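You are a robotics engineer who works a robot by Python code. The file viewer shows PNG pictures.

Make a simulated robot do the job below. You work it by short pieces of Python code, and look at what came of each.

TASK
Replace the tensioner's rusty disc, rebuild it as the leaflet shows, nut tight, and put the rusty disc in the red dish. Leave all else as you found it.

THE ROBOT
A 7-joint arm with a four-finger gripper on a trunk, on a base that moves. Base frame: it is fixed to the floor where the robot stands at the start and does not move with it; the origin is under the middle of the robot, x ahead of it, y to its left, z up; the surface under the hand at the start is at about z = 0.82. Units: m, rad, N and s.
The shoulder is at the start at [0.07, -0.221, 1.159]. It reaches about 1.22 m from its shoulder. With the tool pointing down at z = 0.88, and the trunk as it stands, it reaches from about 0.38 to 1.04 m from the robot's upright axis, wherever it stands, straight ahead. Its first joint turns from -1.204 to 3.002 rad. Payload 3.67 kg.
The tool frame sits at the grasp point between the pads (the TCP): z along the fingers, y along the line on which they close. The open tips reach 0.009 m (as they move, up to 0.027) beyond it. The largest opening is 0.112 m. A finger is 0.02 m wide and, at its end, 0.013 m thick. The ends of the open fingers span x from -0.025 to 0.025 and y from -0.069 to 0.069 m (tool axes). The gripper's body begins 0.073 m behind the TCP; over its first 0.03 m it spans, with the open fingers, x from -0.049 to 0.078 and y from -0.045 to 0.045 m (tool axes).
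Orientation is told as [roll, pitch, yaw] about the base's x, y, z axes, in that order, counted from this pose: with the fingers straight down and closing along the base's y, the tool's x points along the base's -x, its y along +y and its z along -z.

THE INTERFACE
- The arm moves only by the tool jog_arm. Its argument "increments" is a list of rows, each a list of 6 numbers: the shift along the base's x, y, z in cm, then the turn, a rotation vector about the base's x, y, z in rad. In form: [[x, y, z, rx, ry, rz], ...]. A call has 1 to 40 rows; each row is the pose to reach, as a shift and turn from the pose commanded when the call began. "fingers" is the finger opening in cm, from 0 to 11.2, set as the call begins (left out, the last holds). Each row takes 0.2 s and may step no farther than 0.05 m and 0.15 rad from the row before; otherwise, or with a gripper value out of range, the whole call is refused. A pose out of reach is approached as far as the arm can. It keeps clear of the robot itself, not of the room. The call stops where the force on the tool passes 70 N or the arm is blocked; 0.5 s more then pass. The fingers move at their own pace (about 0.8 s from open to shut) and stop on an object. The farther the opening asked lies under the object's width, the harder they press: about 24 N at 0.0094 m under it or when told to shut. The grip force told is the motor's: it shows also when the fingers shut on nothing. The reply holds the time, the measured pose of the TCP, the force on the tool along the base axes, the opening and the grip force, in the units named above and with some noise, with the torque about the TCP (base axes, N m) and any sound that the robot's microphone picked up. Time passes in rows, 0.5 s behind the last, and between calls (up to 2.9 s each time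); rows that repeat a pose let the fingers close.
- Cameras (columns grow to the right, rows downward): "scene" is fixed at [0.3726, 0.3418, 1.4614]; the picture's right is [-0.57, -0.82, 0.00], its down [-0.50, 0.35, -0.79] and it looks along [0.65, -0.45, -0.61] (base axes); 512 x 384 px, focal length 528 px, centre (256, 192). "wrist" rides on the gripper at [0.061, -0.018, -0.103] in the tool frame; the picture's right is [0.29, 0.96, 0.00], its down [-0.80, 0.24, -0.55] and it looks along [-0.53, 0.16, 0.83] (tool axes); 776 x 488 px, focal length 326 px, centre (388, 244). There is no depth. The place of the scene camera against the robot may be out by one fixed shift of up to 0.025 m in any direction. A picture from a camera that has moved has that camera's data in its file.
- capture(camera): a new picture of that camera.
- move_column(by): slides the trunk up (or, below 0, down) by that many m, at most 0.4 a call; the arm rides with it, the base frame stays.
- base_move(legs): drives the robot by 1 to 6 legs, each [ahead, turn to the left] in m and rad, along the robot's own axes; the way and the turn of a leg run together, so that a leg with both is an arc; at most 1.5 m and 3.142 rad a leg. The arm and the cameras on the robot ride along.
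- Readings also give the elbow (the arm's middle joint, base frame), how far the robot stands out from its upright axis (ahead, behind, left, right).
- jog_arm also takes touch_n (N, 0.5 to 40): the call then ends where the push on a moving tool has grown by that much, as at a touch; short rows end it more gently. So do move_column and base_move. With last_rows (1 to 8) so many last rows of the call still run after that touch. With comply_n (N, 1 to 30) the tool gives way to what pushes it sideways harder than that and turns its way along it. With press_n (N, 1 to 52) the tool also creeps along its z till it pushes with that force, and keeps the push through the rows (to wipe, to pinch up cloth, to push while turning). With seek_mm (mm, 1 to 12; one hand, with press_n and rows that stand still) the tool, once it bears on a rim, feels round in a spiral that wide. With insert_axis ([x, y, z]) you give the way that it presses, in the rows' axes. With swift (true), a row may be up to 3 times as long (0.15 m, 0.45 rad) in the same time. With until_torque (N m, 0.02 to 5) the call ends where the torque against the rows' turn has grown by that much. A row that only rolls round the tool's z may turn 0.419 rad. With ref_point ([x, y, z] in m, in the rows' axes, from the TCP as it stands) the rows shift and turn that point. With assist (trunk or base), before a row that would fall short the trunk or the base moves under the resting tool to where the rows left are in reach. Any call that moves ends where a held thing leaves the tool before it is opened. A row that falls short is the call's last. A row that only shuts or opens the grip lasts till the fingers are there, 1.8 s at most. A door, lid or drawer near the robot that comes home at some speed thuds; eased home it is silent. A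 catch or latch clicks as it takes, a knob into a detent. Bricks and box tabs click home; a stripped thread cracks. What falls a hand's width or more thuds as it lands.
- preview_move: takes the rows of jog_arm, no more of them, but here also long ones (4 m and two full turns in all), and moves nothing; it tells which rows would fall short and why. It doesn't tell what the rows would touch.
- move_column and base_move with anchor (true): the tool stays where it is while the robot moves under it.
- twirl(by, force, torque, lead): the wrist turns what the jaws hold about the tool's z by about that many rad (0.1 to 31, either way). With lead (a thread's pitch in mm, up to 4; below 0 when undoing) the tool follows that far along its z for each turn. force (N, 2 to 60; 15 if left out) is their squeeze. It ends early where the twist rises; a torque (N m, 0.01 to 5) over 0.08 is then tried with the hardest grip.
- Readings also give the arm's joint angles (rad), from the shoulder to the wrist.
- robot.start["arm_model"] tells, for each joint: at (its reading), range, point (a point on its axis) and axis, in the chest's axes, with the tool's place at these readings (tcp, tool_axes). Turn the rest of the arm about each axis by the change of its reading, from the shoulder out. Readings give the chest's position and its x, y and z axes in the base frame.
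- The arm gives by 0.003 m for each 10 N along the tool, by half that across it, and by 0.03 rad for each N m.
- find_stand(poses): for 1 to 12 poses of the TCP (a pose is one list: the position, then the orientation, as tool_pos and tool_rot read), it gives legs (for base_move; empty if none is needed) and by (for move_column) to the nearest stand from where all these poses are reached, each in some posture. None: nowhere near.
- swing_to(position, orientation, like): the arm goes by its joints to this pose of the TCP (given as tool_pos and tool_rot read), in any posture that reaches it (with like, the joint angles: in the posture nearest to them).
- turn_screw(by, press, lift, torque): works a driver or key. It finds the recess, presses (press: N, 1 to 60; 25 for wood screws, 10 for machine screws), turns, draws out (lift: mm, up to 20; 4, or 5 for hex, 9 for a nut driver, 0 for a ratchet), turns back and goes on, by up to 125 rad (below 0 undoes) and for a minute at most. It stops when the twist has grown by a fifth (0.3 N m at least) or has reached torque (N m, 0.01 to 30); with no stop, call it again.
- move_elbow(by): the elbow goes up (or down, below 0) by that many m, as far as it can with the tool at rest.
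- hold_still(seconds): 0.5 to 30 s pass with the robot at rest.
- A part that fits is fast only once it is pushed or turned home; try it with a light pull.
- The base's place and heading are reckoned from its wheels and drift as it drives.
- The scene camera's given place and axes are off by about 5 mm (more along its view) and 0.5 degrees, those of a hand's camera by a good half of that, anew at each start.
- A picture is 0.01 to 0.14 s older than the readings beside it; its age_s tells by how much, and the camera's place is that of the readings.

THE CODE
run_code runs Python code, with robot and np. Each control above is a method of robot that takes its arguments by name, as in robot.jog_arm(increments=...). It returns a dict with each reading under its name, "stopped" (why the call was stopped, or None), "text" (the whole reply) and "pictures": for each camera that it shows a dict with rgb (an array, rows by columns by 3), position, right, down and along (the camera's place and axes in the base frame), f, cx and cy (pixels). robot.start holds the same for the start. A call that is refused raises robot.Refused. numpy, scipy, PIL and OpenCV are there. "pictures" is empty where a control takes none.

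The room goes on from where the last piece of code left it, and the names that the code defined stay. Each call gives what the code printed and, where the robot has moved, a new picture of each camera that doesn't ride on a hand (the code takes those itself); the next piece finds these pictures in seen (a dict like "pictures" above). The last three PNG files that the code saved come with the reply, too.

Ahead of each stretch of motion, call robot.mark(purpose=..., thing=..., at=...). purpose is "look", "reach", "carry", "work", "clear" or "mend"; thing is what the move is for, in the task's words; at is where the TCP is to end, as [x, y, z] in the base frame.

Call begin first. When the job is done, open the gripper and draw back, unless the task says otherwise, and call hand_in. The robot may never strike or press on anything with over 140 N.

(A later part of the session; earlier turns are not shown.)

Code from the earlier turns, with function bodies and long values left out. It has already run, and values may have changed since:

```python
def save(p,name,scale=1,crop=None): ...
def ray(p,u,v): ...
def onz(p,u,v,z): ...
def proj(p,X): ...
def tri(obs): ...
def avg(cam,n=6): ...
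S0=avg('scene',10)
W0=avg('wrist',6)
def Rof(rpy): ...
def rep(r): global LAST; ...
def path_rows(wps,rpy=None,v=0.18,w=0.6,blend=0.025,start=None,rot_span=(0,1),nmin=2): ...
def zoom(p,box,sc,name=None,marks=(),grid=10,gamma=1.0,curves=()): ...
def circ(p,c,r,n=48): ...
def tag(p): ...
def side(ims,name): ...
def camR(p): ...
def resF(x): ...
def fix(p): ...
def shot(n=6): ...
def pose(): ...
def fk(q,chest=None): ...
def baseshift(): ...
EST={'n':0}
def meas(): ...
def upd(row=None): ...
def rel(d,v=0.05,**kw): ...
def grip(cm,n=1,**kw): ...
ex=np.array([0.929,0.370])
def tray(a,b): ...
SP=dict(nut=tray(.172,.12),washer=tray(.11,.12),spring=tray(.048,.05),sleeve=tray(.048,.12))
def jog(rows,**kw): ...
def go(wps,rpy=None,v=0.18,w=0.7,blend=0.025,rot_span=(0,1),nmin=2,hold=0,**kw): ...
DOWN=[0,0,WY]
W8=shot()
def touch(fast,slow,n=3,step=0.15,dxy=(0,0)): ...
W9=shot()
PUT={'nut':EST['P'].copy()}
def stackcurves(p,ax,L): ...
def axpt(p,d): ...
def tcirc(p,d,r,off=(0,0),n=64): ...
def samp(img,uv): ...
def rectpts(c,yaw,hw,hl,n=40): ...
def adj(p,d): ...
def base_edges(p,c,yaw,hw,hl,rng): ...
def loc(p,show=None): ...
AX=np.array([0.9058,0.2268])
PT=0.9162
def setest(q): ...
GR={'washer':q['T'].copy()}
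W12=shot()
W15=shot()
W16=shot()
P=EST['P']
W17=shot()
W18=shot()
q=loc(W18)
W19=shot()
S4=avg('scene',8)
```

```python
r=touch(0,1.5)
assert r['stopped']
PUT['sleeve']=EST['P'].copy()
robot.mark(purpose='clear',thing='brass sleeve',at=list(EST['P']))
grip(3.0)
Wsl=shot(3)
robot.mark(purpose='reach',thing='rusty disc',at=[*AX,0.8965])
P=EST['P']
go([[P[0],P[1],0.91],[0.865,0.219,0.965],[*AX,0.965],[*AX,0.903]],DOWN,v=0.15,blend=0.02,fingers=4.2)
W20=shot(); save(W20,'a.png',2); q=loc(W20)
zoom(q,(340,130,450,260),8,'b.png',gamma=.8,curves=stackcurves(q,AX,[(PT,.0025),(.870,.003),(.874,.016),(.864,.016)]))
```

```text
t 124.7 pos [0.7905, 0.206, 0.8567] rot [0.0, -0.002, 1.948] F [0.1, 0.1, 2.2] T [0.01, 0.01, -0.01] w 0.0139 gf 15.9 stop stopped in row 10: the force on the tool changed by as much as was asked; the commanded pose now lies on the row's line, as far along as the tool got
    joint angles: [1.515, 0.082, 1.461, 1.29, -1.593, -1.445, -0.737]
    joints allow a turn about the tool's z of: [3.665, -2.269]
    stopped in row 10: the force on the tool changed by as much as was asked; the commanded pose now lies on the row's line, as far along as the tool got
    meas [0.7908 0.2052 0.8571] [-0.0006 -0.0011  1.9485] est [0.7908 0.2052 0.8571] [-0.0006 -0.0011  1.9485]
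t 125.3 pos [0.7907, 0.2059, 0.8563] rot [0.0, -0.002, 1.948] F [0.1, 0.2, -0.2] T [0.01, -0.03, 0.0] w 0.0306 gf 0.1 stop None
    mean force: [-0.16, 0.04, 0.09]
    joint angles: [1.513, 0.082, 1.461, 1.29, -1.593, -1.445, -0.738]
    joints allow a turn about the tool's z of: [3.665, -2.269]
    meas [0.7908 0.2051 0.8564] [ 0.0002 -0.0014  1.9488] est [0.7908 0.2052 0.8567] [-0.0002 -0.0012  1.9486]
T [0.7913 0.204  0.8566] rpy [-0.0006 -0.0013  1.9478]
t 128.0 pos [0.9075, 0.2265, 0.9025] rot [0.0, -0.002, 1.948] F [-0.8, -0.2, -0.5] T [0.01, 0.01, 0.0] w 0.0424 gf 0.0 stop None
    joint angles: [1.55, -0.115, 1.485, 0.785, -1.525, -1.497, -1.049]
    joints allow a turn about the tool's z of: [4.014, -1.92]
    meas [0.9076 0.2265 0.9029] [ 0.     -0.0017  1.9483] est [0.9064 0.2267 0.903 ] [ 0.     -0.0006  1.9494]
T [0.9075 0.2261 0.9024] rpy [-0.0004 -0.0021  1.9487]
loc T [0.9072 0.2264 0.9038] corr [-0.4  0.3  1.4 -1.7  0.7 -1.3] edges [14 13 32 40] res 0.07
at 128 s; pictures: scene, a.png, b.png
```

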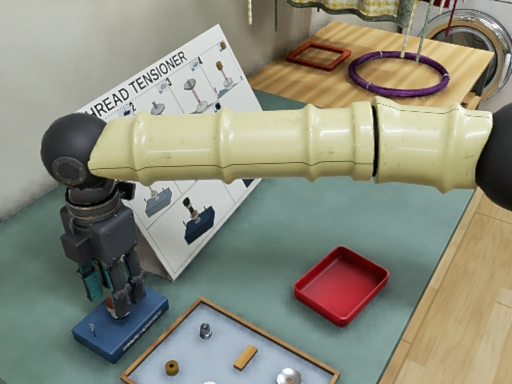

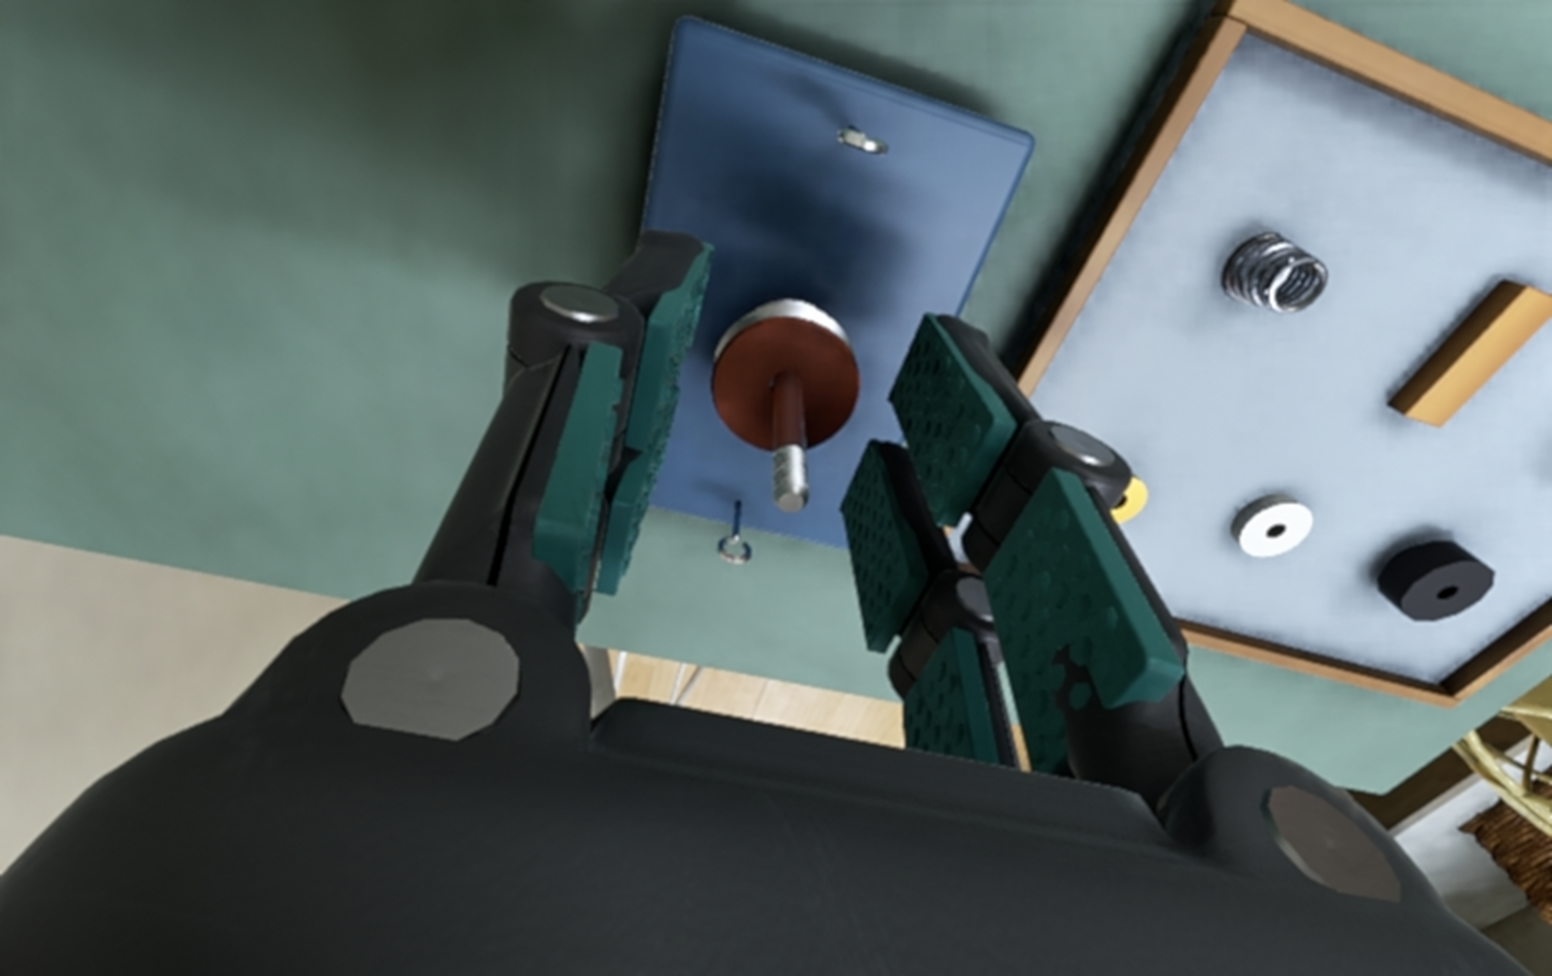

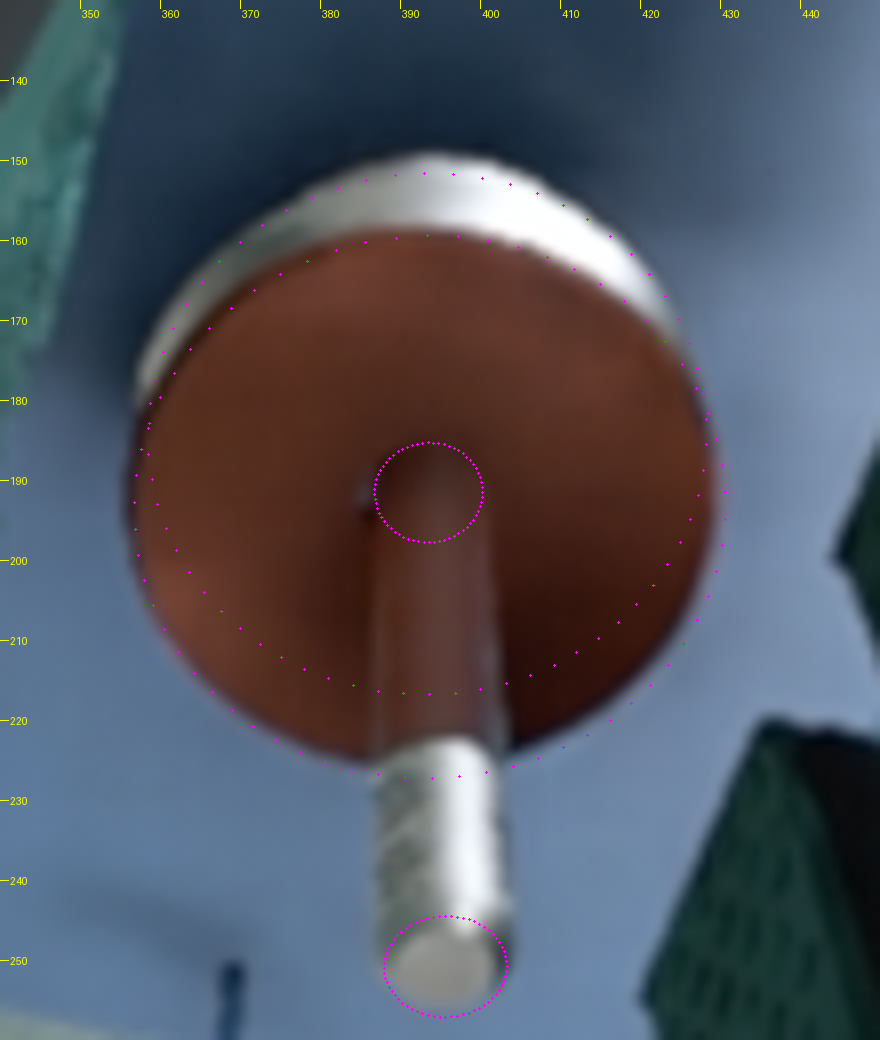

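```python
setest(q)
go([*AX,0.8962],DOWN,v=0.03,fingers=3.8)
grip(2.35,1)
W21=shot(); q=loc(W21)
zoom(q,(340,130,450,280),7,'b.png',gamma=.8,curves=stackcurves(q,AX,[(PT,.0025),(.873,.016)]))
print('dish',tri([(W0,737/2,500/2),(dict(S0,position=S0['position']+[0,.0115,-.002]),855/2.5,703/2.5)]),onz(W0,737/2,505/2,.842))
```

```text
t 128.7 pos [0.906, 0.2287, 0.8949] rot [0.0, -0.002, 1.948] F [-0.2, 0.1, 0.6] T [0.02, 0.02, 0.03] w 0.0386 gf 0.0 stop None
    joint angles: [1.543, -0.113, 1.478, 0.798, -1.527, -1.487, -1.04]
    joints allow a turn about the tool's z of: [4.014, -1.92]
    meas [0.905  0.2284 0.895 ] [ 0.0006 -0.0018  1.9492] est [0.9056 0.2272 0.8959] [ 0.0001 -0.0004  1.9498]
t 129.3 pos [0.9058, 0.2286, 0.8953] rot [-0.002, -0.002, 1.948] F [5.3, 2.0, 0.1] T [0.06, -0.15, -0.01] w 0.0307 gf 14.5 stop None
    mean force: [1.55, 0.14, -0.14]
    joint angles: [1.545, -0.112, 1.478, 0.798, -1.527, -1.485, -1.04]
    joints allow a turn about the tool's z of: [4.014, -1.92]
    meas [0.9052 0.2283 0.8957] [-0.0017 -0.0015  1.9489] est [0.9055 0.2275 0.8958] [-0.0003 -0.0007  1.9496]
T [0.9045 0.2275 0.8951] rpy [ 0.0005 -0.0016  1.9492]
loc T [0.9048 0.2279 0.8964] corr [ 0.3  0.3  1.3 -0.9  0.2 -1.4] edges [20 15 22 36] res 0.09
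dish (array([ 0.7652, -0.0849,  0.8427]), [array([-0.7,  2.5]), array([0.8, 1.6])]) [ 0.7655 -0.0841  0.842 ]
at 129 s; pictures: scene, b.png
```

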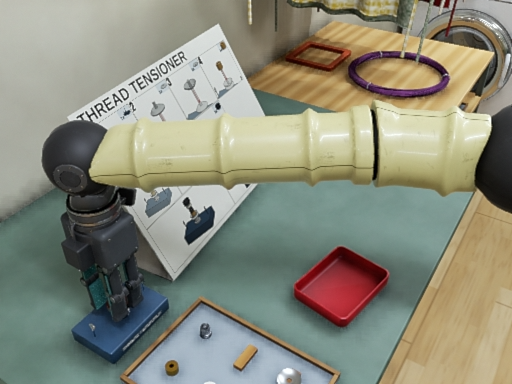

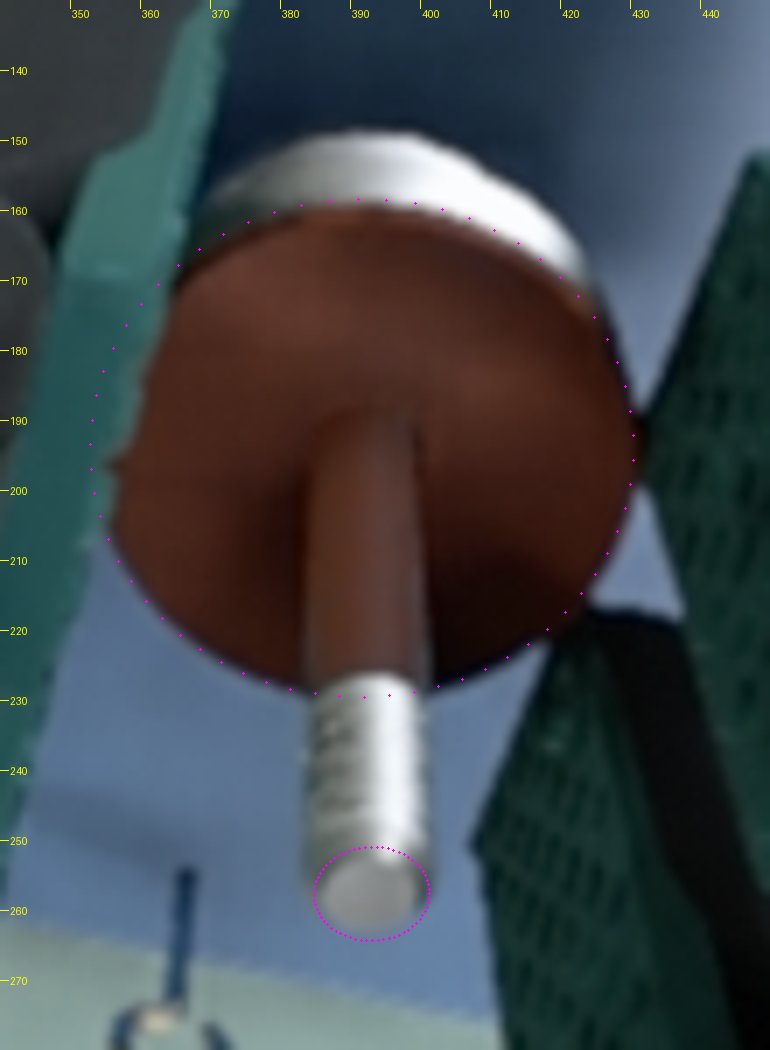

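```python
setest(q); GR['disc']=q['T'].copy()
DISH=np.array([0.7652,-0.0845])
robot.mark(purpose='carry',thing='rusty disc (into the red dish)',at=[*DISH,0.852])
P=EST['P'].copy(); a=P[:2]+ex*0.0012
rows1=path_rows([[*a,P[2]+0.0015],[*a,0.978],[0.87,0.17,0.975],[*DISH,0.915],[*DISH,0.866]],DOWN,v=0.14,blend=0.018,start=(P,EST['R'].as_euler('xyz')))
print(np.round(rows1[:9],2)[:,:3],len(rows1)); print(robot.preview_move(increments=rows1)['text'])
jog(rows1)
W22=shot(); save(W22,'a.png',2)
S5=baseshift(); zoom(S5,(95,270,145,325),14,'b.png',gamma=.9)
```

```text
[[ 0.08  0.03  0.21]
 [ 0.1   0.04  0.92]
 [ 0.11  0.04  2.1 ]
 [ 0.11  0.04  3.75]
 [ 0.11  0.04  5.88]
 [-0.42 -0.83  8.01]
 [-1.84 -3.13  8.  ]
 [-3.23 -5.46  7.83]
 [-4.34 -7.89  7.37]] 23
every row is in reach
t 134.4 pos [0.7647, -0.0862, 0.8637] rot [0.0, -0.002, 1.948] F [-0.4, -0.9, -0.7] T [-0.06, -0.01, 0.01] w 0.0307 gf 14.8 stop None
    joint angles: [1.543, 0.616, 1.449, 1.709, -1.611, -1.436, -0.853]
    joints allow a turn about the tool's z of: [3.84, -2.094]
    meas [ 0.7641 -0.0859  0.8638] [-0.0001 -0.0018  1.949 ] est [ 0.7649 -0.0849  0.8654] [-0.     -0.0004  1.9498]
T [ 0.7638 -0.086   0.864 ] rpy [-0.     -0.0014  1.9489]
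base shift px ((0.17361104395256177, -0.06485906942789654), 1.0559815230803264)
at 134 s; pictures: scene, a.png, b.png
```

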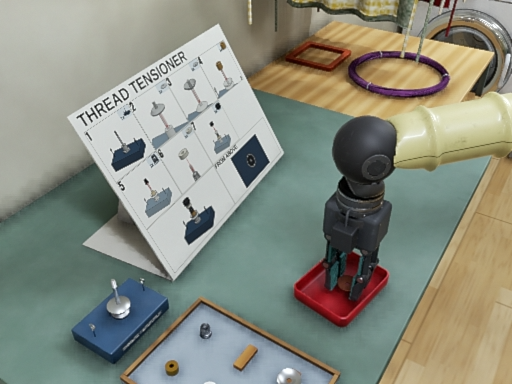

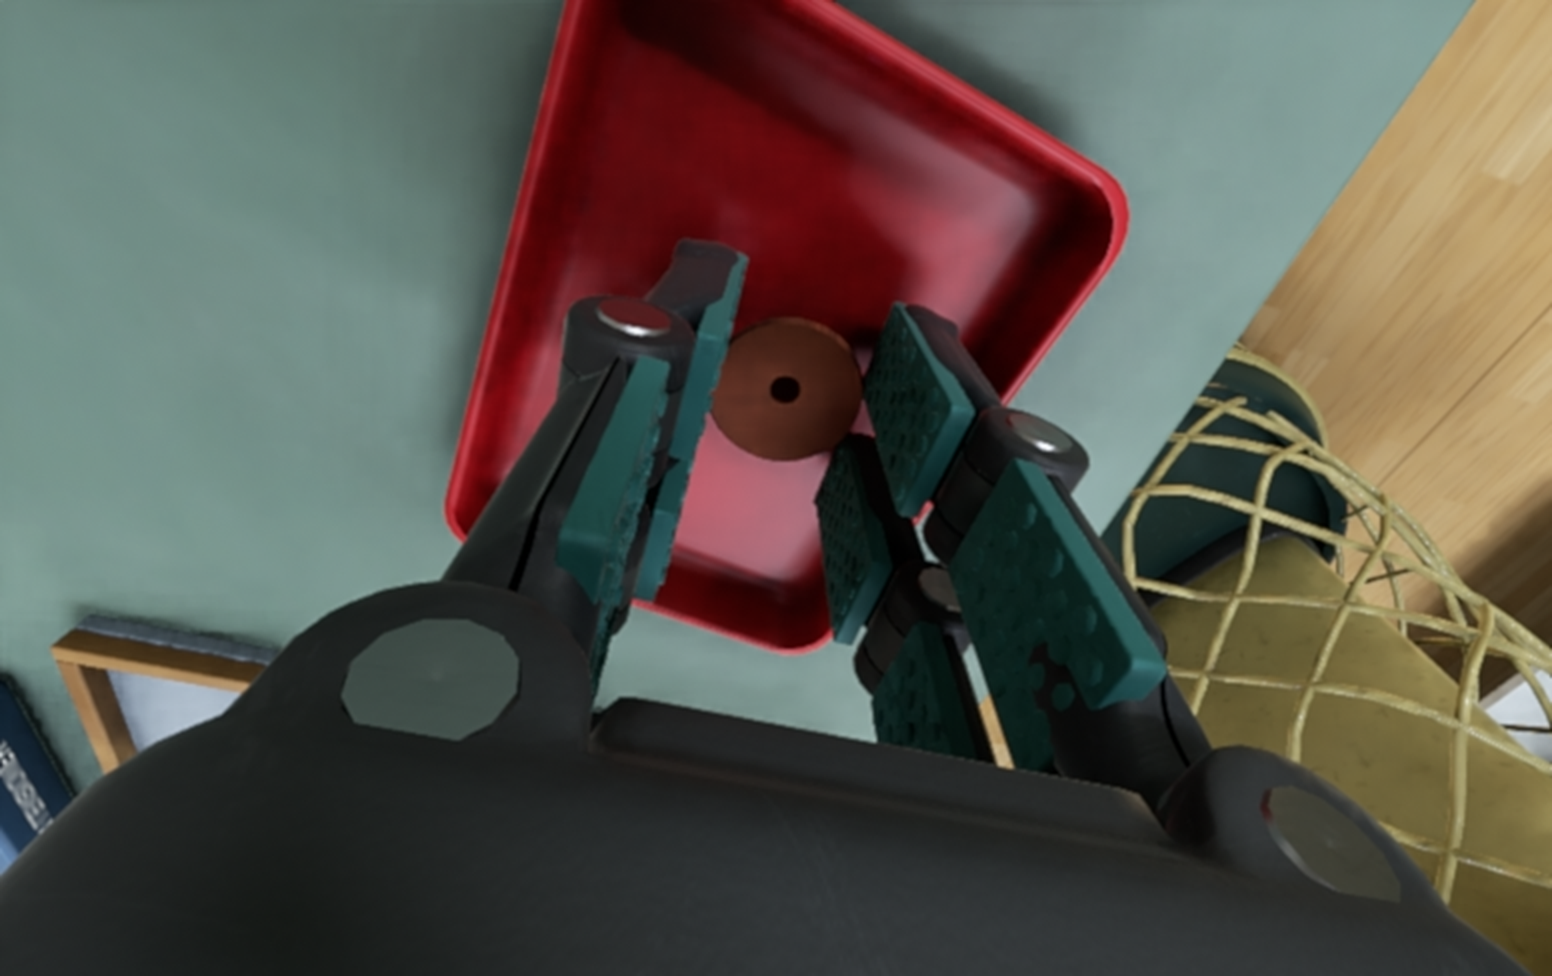

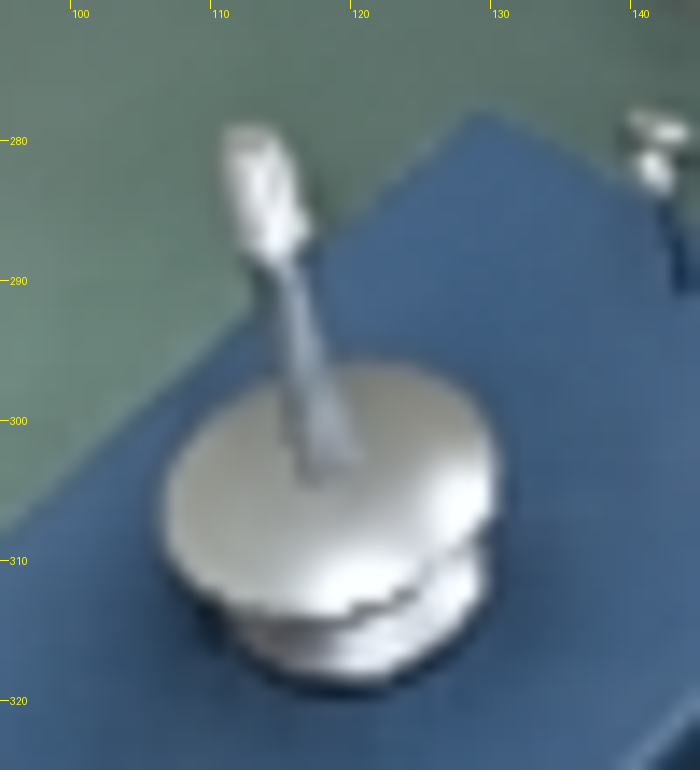

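```python
r=touch(0.8,1.4)
assert r['stopped']
robot.mark(purpose='clear',thing='rusty disc',at=list(EST['P']))
grip(4.0)
Hs,e=tri([(W8,987/2,58/2),(W9,1010.5/2,64/2),(W12,1317/2,197/2),(W15,1288.5/2,531/2),(W16,1337.5/2,573/2)]);print(Hs,e)
ims=[]
for p,(u,v) in ((W12,(658.5,98.5)),(W15,(644.2,265.5)),(W16,(668.7,286.5))):
    c=onz(p,u,v,Hs[2]); ims.append(zoom(p,(int(u)-65,int(v)-60,int(u)+65,int(v)+60),4,curves=stackcurves(p,c,[(Hs[2]+.0035,.016)])))
side(ims,'a.png')
```

```text
t 136.4 pos [0.7655, -0.0851, 0.8509] rot [0.0, -0.002, 1.948] F [0.2, 0.5, 1.8] T [0.0, -0.03, -0.01] w 0.0307 gf 14.7 stop stopped in row 8: the force on the tool changed by as much as was asked; the commanded pose now lies on the row's line, as far along as the tool got
    joint angles: [1.538, 0.609, 1.431, 1.702, -1.618, -1.417, -0.853]
    joints allow a turn about the tool's z of: [3.84, -2.094]
    stopped in row 8: the force on the tool changed by as much as was asked; the commanded pose now lies on the row's line, as far along as the tool got
    meas [ 0.7649 -0.0847  0.851 ] [ 0.0003 -0.001   1.9495] est [ 0.7649 -0.0847  0.851 ] [ 0.0003 -0.001   1.9495]
t 137.0 pos [0.7657, -0.0854, 0.8506] rot [0.0, -0.002, 1.948] F [-0.3, -0.4, -0.1] T [-0.04, 0.0, -0.04] w 0.0405 gf 0.0 stop None
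    mean force: [0.16, 0.32, 0.42]
    joint angles: [1.538, 0.609, 1.431, 1.702, -1.618, -1.417, -0.853]
    joints allow a turn about the tool's z of: [3.84, -2.094]
    meas [ 0.7651 -0.0849  0.8509] [ 0.0003 -0.001   1.9495] est [ 0.765  -0.0848  0.8509] [ 0.0003 -0.001   1.9495]
[0.6822 0.089  0.8334] [array([0.9, 1.1]), array([ 0.8, -1.7]), array([-1.6, -1.1]), array([0.3, 0.7]), array([-0.5,  0.3])]
at 137 s; pictures: scene, a.png
```

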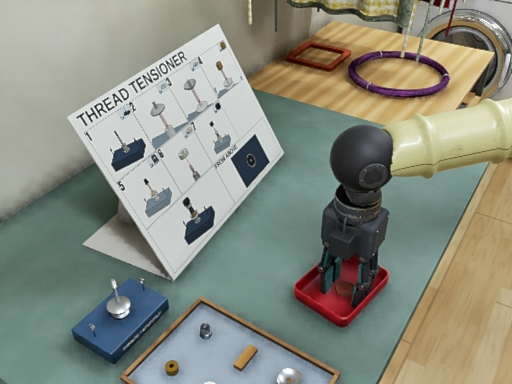

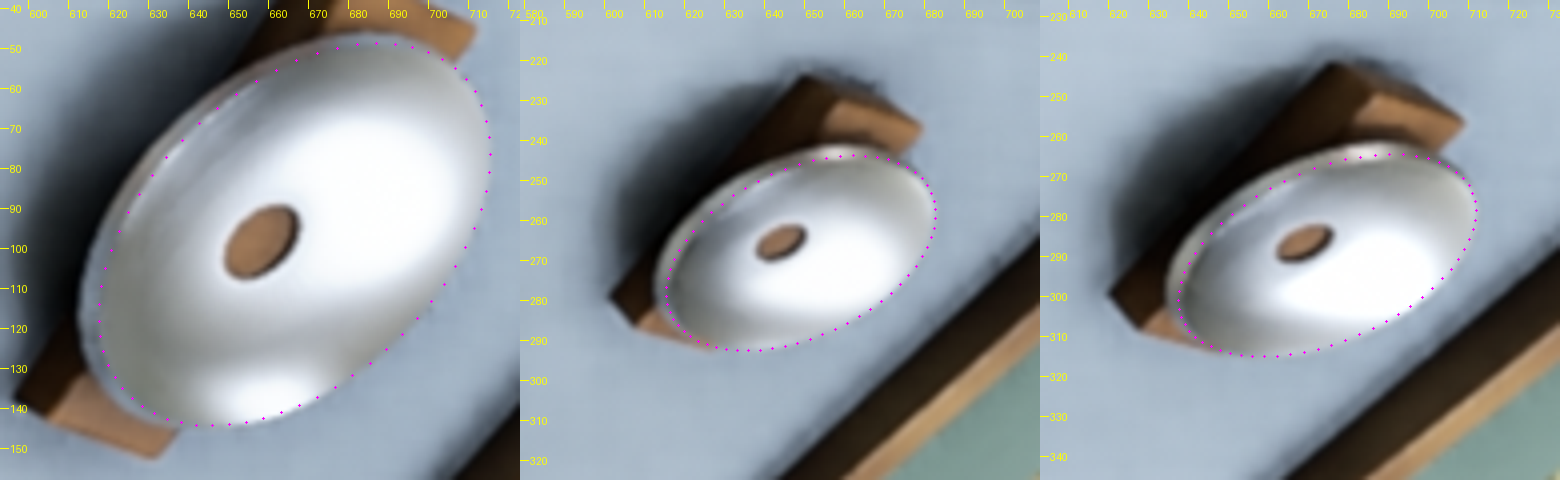

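```python
robot.mark(purpose='reach',thing='new disc',at=[Hs[0],Hs[1],0.861])
P=EST['P']
go([[P[0],P[1],0.905],[Hs[0],Hs[1],0.905],[Hs[0],Hs[1],0.868]],DOWN,v=0.16,blend=0.025)
W23=shot(); save(W23,'a.png',2)
z=EST['P'][2]
zoom(W23,(340,130,450,240),9,'b.png',curves=[tcirc(W23,z-.838,.016),tcirc(W23,z-.8345,.003)])
```

```text
t 139.9 pos [0.684, 0.0861, 0.8686] rot [0.001, -0.002, 1.948] F [-0.6, 0.2, 0.5] T [-0.01, 0.0, 0.01] w 0.0405 gf 0.0 stop None
    joint angles: [1.543, 0.37, 1.447, 1.768, -1.621, -1.443, -0.548]
    joints allow a turn about the tool's z of: [3.491, -2.443]
    meas [0.6831 0.0866 0.8693] [ 0.0009 -0.0023  1.9493] est [0.6825 0.0882 0.8684] [ 0.0003 -0.0008  1.9498]
T [0.6826 0.0859 0.8695] rpy [ 0.0012 -0.0026  1.949 ]
at 140 s; pictures: scene, a.png, b.png
```

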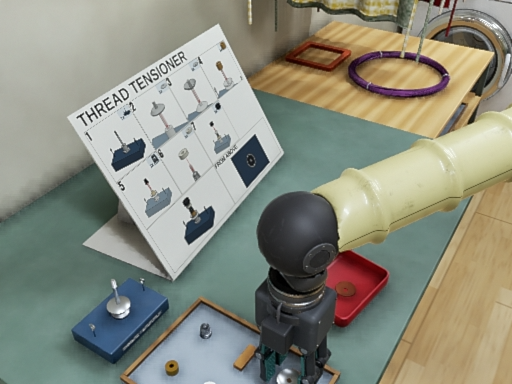

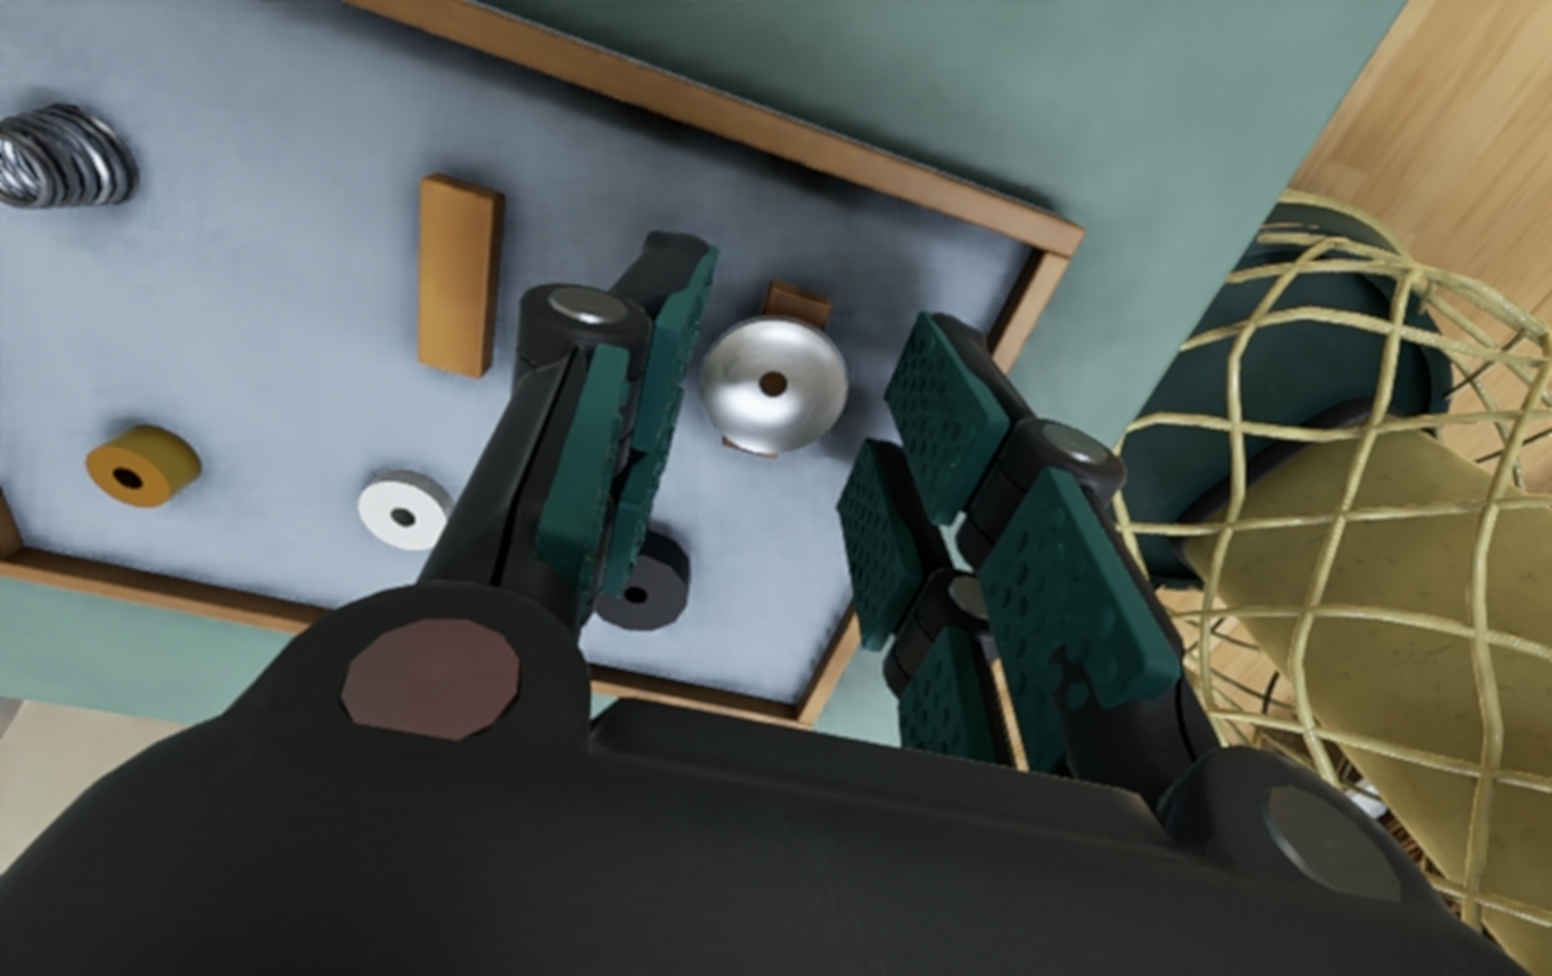

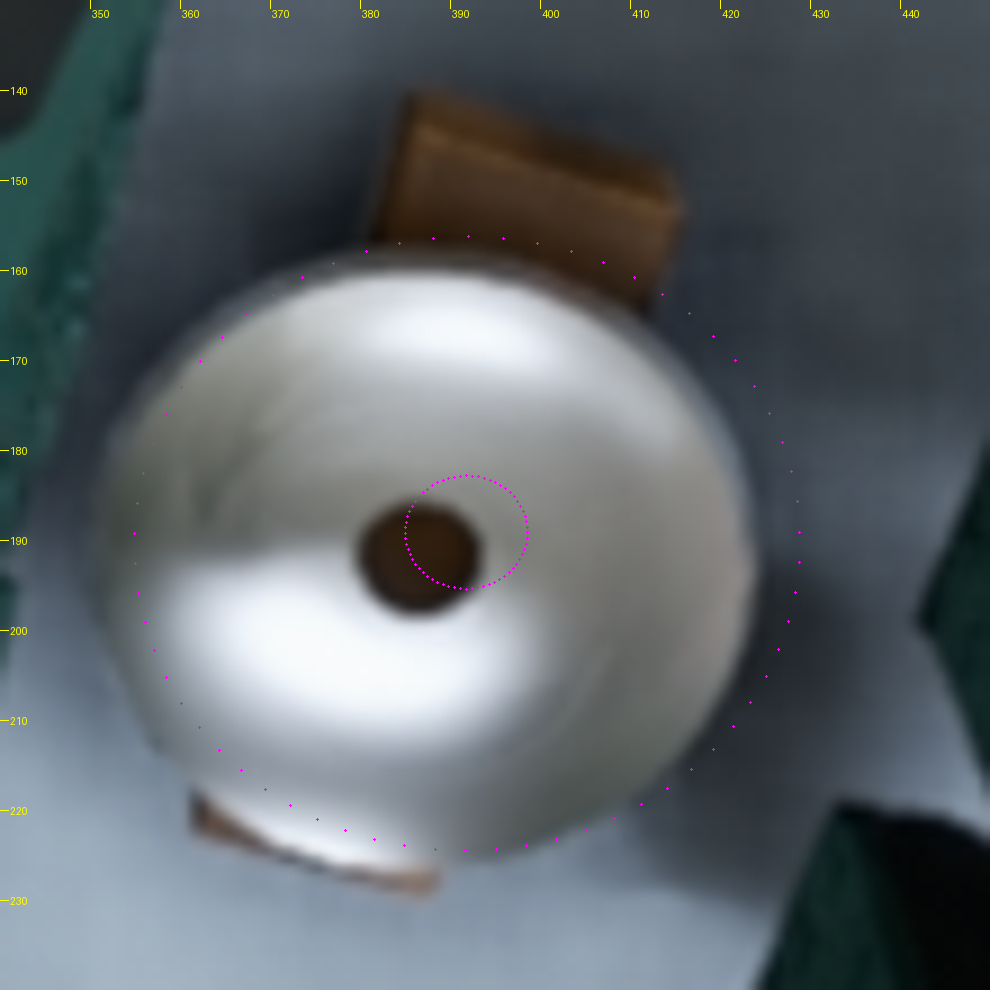

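```python
def intool(p,u,v,d):
    o,dd=ray(p,u,v); o=p['Rt'].T@(o-p['T']); dd=p['Rt'].T@dd; return o+dd*(d-o[2])/dd[2]
print(tri([(W8,987/2,58/2),(W9,1010.5/2,64/2),(W12,1317/2,197/2),(W15,1288.5/2,531/2),(W16,1337.5/2,573/2),(W23,386.5,192)]))
o=intool(W23,386.5,192,.035); d=W23['Rt']@np.r_[o[:2],0]; print(o,d)
go(EST['P']+[d[0],d[1],-0.0083],DOWN,v=0.03)
W24=shot()
zoom(W24,(340,130,450,240),9,'b.png',curves=[tcirc(W24,.023,.016),tcirc(W24,.0265,.003)])
```

```text
(array([0.6825, 0.0891, 0.8336]), [array([0.5, 0.8]), array([ 0.3, -2.1]), array([-1.7, -1.3]), array([0.3, 0.8]), array([-0.5,  0.4]), array([0.9, 0.4])])
[-0.0024 -0.0017  0.035 ] [0.0007 0.0029 0.    ]
t 140.7 pos [0.6846, 0.0917, 0.861] rot [0.0, -0.002, 1.95] F [-0.4, 0.0, 0.0] T [0.01, 0.03, 0.02] w 0.0405 gf 0.2 stop None
    joint angles: [1.538, 0.361, 1.438, 1.758, -1.627, -1.435, -0.548]
    joints allow a turn about the tool's z of: [3.491, -2.443]
    meas [0.684  0.0911 0.8614] [ 0.0013 -0.0007  1.9503] est [0.6834 0.0911 0.8604] [ 0.0003 -0.0002  1.9501]
T [0.6837 0.0902 0.8613] rpy [0.0029 0.0002 1.9501]
at 141 s; pictures: scene, b.png
```

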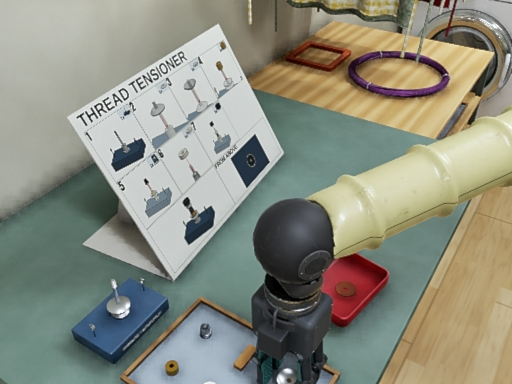

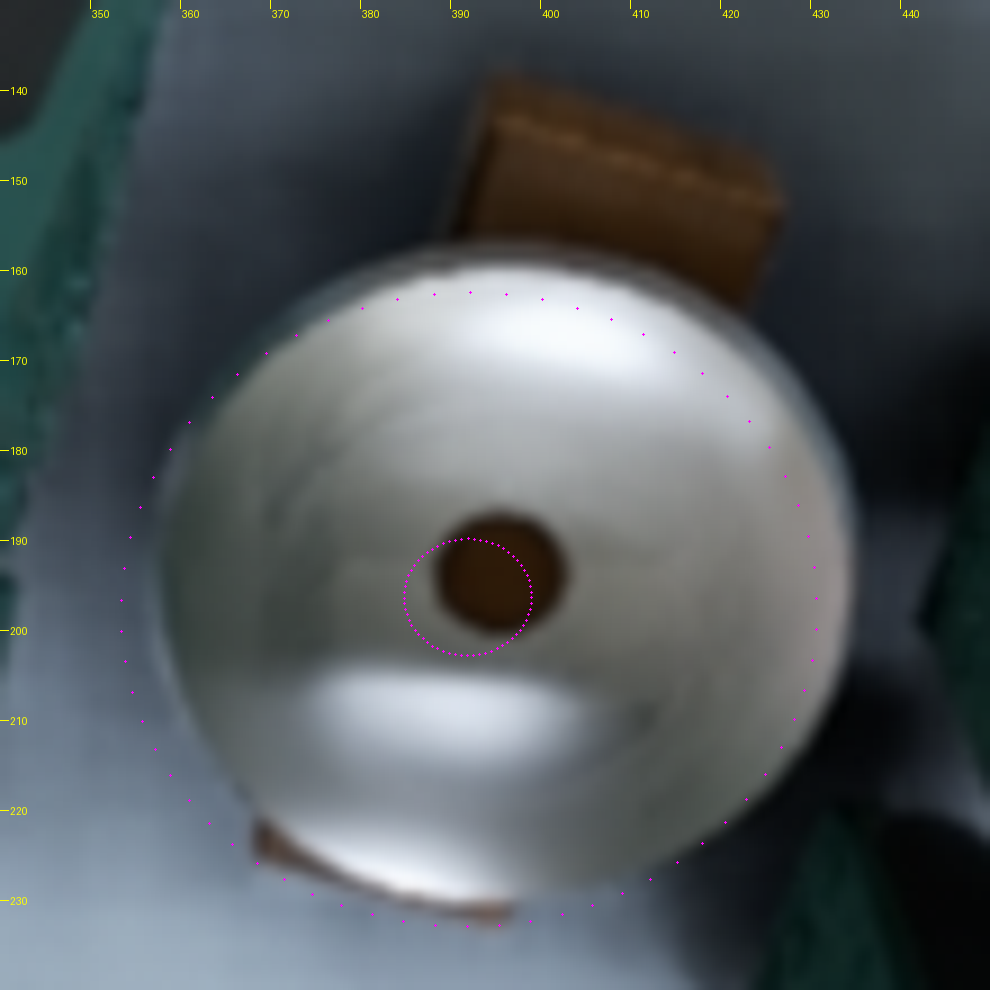

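```python
o=intool(W24,395.7,193.6,.0265); d=W24['Rt']@np.r_[o[:2],0]*0.7; print(o,d)
go(EST['P']+[d[0],d[1],0],DOWN,v=0.03,fingers=3.6)
grip(2.35,1)
W25=shot()
zoom(W25,(340,130,450,240),9,'b.png',curves=[tcirc(W25,.023,.016),tcirc(W25,.0265,.003)])
```

```text
[0.0017 0.0011 0.0265] [-0.0003 -0.0014  0.    ]
t 141.4 pos [0.6831, 0.0892, 0.8613] rot [0.0, -0.002, 1.948] F [-0.3, 0.4, 0.0] T [-0.01, 0.0, 0.02] w 0.0363 gf 0.0 stop None
    joint angles: [1.538, 0.365, 1.436, 1.761, -1.628, -1.433, -0.548]
    joints allow a turn about the tool's z of: [3.491, -2.443]
    meas [0.6833 0.0889 0.8612] [ 0.0007 -0.0016  1.9493] est [0.6832 0.0895 0.8606] [ 0.0002 -0.0004  1.9498]
t 142.0 pos [0.6846, 0.0902, 0.8609] rot [-0.005, 0.004, 1.951] F [0.1, 0.1, 0.0] T [-0.02, -0.04, -0.02] w 0.0299 gf 13.5 stop None
    mean force: [-0.04, 0.01, 0.04]
    joint angles: [1.541, 0.361, 1.433, 1.761, -1.634, -1.433, -0.543]
    joints allow a turn about the tool's z of: [3.491, -2.443]
    meas [0.6839 0.0901 0.8607] [-0.0041  0.005   1.9501] est [0.6834 0.0896 0.8606] [-0.0009  0.001   1.9499]
T [0.6828 0.0895 0.8602] rpy [-0.0022  0.005   1.9494]
at 142 s; pictures: scene, b.png
```

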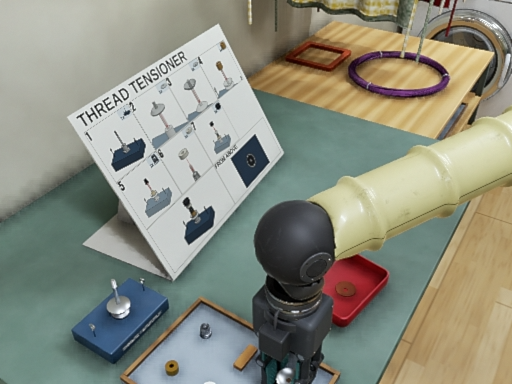

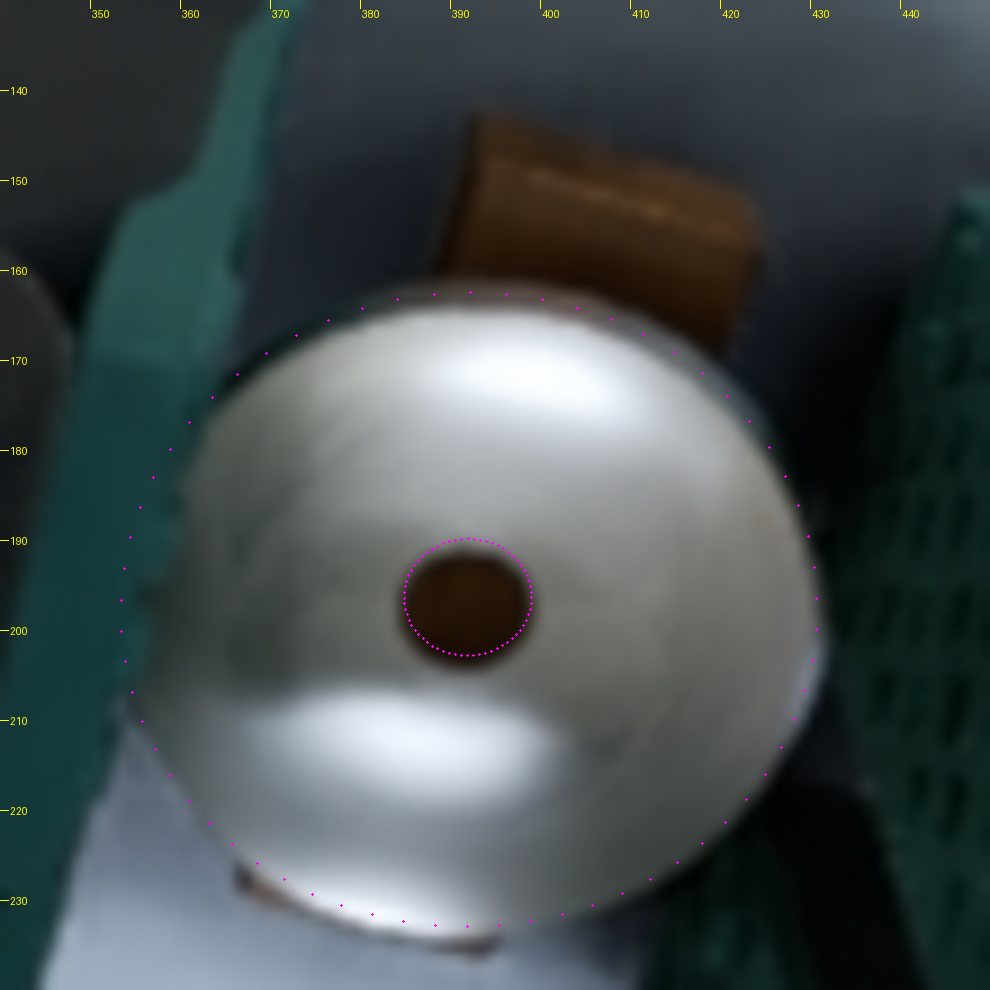

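```python
robot.mark(purpose='carry',thing='new disc (onto the post)',at=[*AX,0.896])
P=EST['P']
go([[P[0],P[1],0.905],[0.86,0.198,0.972],[*AX,0.972],[*AX,0.9475]],DOWN,v=0.14,blend=0.02,hold=1)
W26=shot(); q=loc(W26)
zoom(q,(340,130,450,240),9,'b.png',curves=stackcurves(q,AX,[(PT,.0025),(q['T'][2]-.025,.003)]))
```

```text
t 145.7 pos [0.9045, 0.2295, 0.9465] rot [0.004, 0.004, 1.948] F [-0.1, 0.0, -0.7] T [0.03, 0.03, -0.01] w 0.0299 gf 13.8 stop None
    joint angles: [1.593, -0.112, 1.515, 0.803, -1.515, -1.548, -1.037]
    joints allow a turn about the tool's z of: [4.014, -1.92]
    meas [0.9045 0.2293 0.947 ] [0.0035 0.0028 1.9495] est [0.9055 0.2274 0.9474] [0.0009 0.0007 1.9499]
T [0.9037 0.2283 0.9472] rpy [0.0035 0.0018 1.9497]
loc T [0.9037 0.2285 0.9464] corr [ 0.1  0.2 -0.8 -2.  -0.6 -1.3] edges [25 18  5 40] res 0.07
at 146 s; pictures: scene, b.png
```

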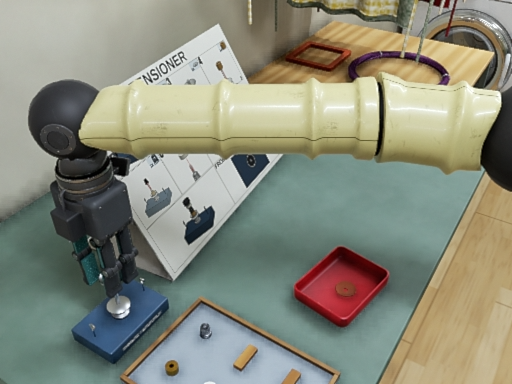

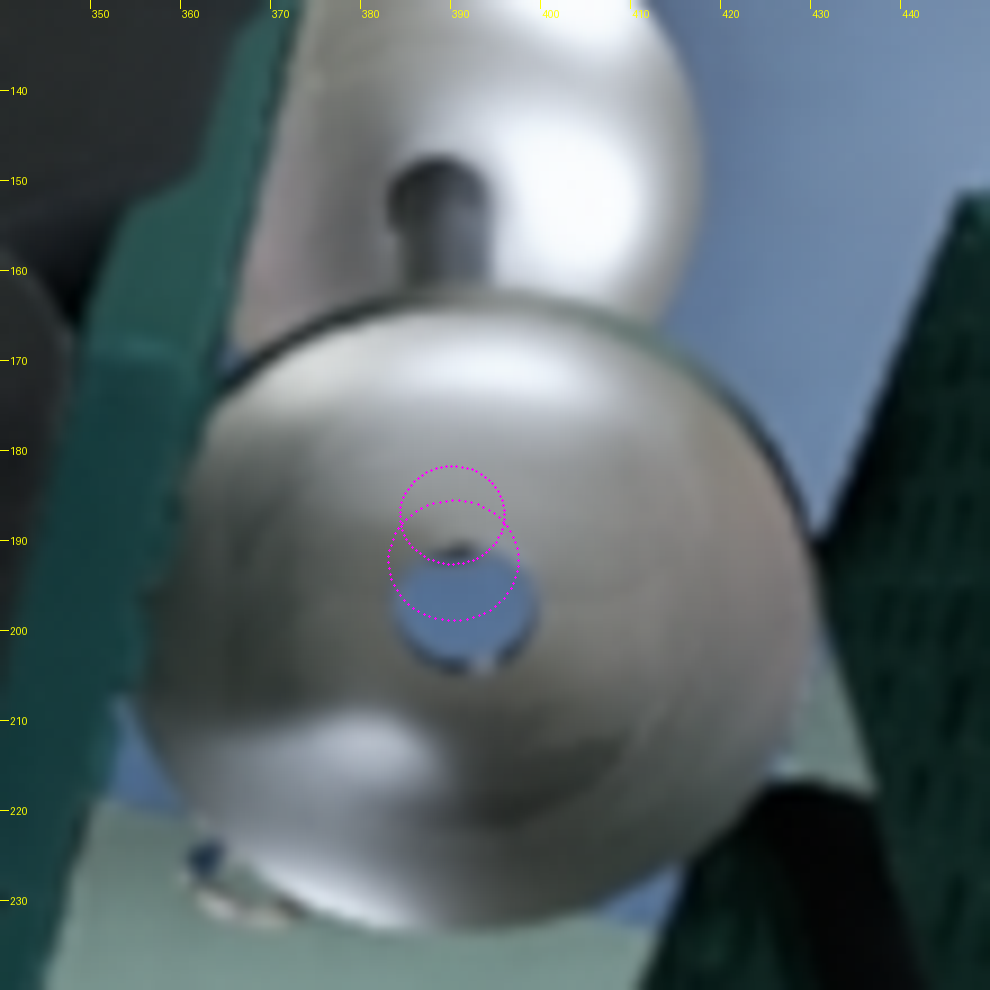

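```python
def align(q,dep,ztar,gain=0.75,off=(0,0)):
    h=q['T']+q['Rt']@np.array([off[0],off[1],dep]); e=AX-h[:2]; print('err mm',e*1000)
    return go(EST['P']+np.r_[e*gain,ztar-q['T'][2]],None,v=0.03)
def err(q,dep,off=(0,0)):
    h=q['T']+q['Rt']@np.array([off[0],off[1],dep]); e=AX-h[:2]; print('err mm',e*1000); return e
print(intool(W26,391.7,197.6,.025))
align(q,.026,0.9448)
W27=shot(); q=loc(W27); err(q,.026)
zoom(q,(340,130,450,240),9,'b.png',curves=stackcurves(q,AX,[(PT,.0025),(q['T'][2]-.025,.003)]))
```

```text
[ 0.0001 -0.0002  0.025 ]
err mm [ 2.1236 -1.5635]
t 146.6 pos [0.9088, 0.2263, 0.9453] rot [0.004, 0.004, 1.948] F [0.7, -0.4, -0.2] T [-0.01, 0.01, 0.02] w 0.0299 gf 13.8 stop None
    joint angles: [1.593, -0.113, 1.513, 0.794, -1.515, -1.546, -1.045]
    joints allow a turn about the tool's z of: [4.014, -1.92]
    meas [0.9083 0.2269 0.9455] [0.0029 0.0038 1.9491] est [0.9074 0.2264 0.9457] [0.0014 0.0015 1.9497]
T [0.9076 0.2261 0.9445] rpy [0.0035 0.004  1.9485]
loc T [0.9063 0.2269 0.9456] corr [-1.4  0.8  1.1 -1.1  0.2 -0.6] edges [23 16  7 40] res 0.08
err mm [-0.4042  0.0463]
at 147 s; pictures: scene, b.png
```

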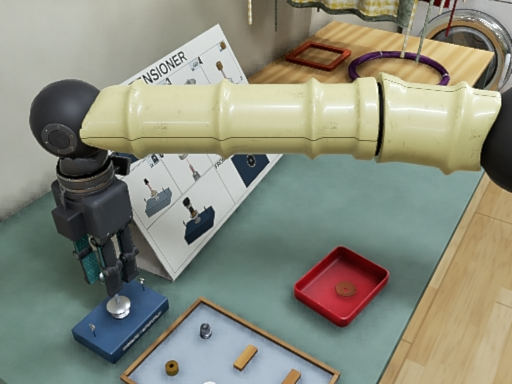

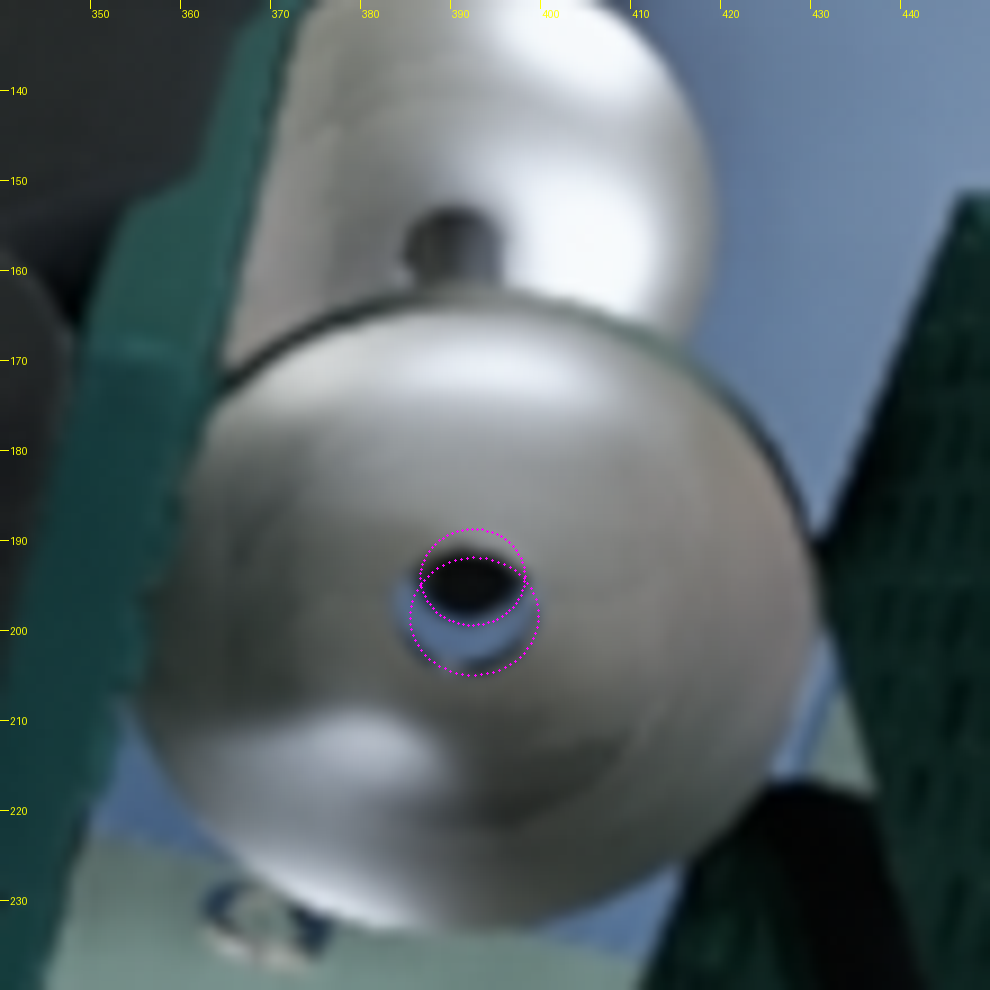

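```python
def slide(total,first=0.75,last=0.6,n=3.5,dxy=(0,0),step=.15):
    zs=list(np.arange(step,first+1e-6,step)) if first>0 else [];z0=zs[-1] if zs else 0
    mid=total-last-z0
    if mid>0: zs+=list(z0+np.linspace(0,mid,int(np.ceil(mid/.5))+1)[1:])
    z1=zs[-1] if zs else 0
    if total>z1: zs+=list(z1+np.linspace(0,total-z1,int(np.ceil((total-z1)/step-1e-6))+1)[1:])
    return jog([[float(dxy[0]),float(dxy[1]),-float(z),0,0,0] for z in zs],touch_n=n)
slide((q['T'][2]-0.8952)*100,dxy=(-0.015,0))
W28=shot(); q=loc(W28); err(q,.026)
zoom(q,(340,130,450,280),7,'b.png',curves=stackcurves(q,AX,[(PT,.0025),(.873,.016)]))
```

```text
t 148.1 pos [0.9077, 0.2259, 0.9418] rot [0.0, 0.0, 1.952] F [1.9, 1.9, 0.5] T [0.08, -0.06, 0.03] w 0.0299 gf 14.0 stop stopped in row 5: the force on the tool changed by as much as was asked; the commanded pose now lies on the row's line, as far along as the tool got
    joint angles: [1.59, -0.106, 1.506, 0.806, -1.511, -1.538, -1.038]
    joints allow a turn about the tool's z of: [4.014, -1.92]
    stopped in row 5: the force on the tool changed by as much as was asked; the commanded pose now lies on the row's line, as far along as the tool got
    meas [0.9067 0.2261 0.9417] [0.0009 0.001  1.9494] est [0.9067 0.2261 0.9417] [0.0009 0.001  1.9494]
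T [0.9048 0.2258 0.9419] rpy [0.001  0.0014 1.9477]
loc T [0.9049 0.2267 0.9414] corr [ 0.1  1.  -0.5 -1.1 -0.2  0.5] edges [24 18 10 40] res 0.07
err mm [0.9077 0.135 ]
at 148 s; pictures: scene, b.png
```

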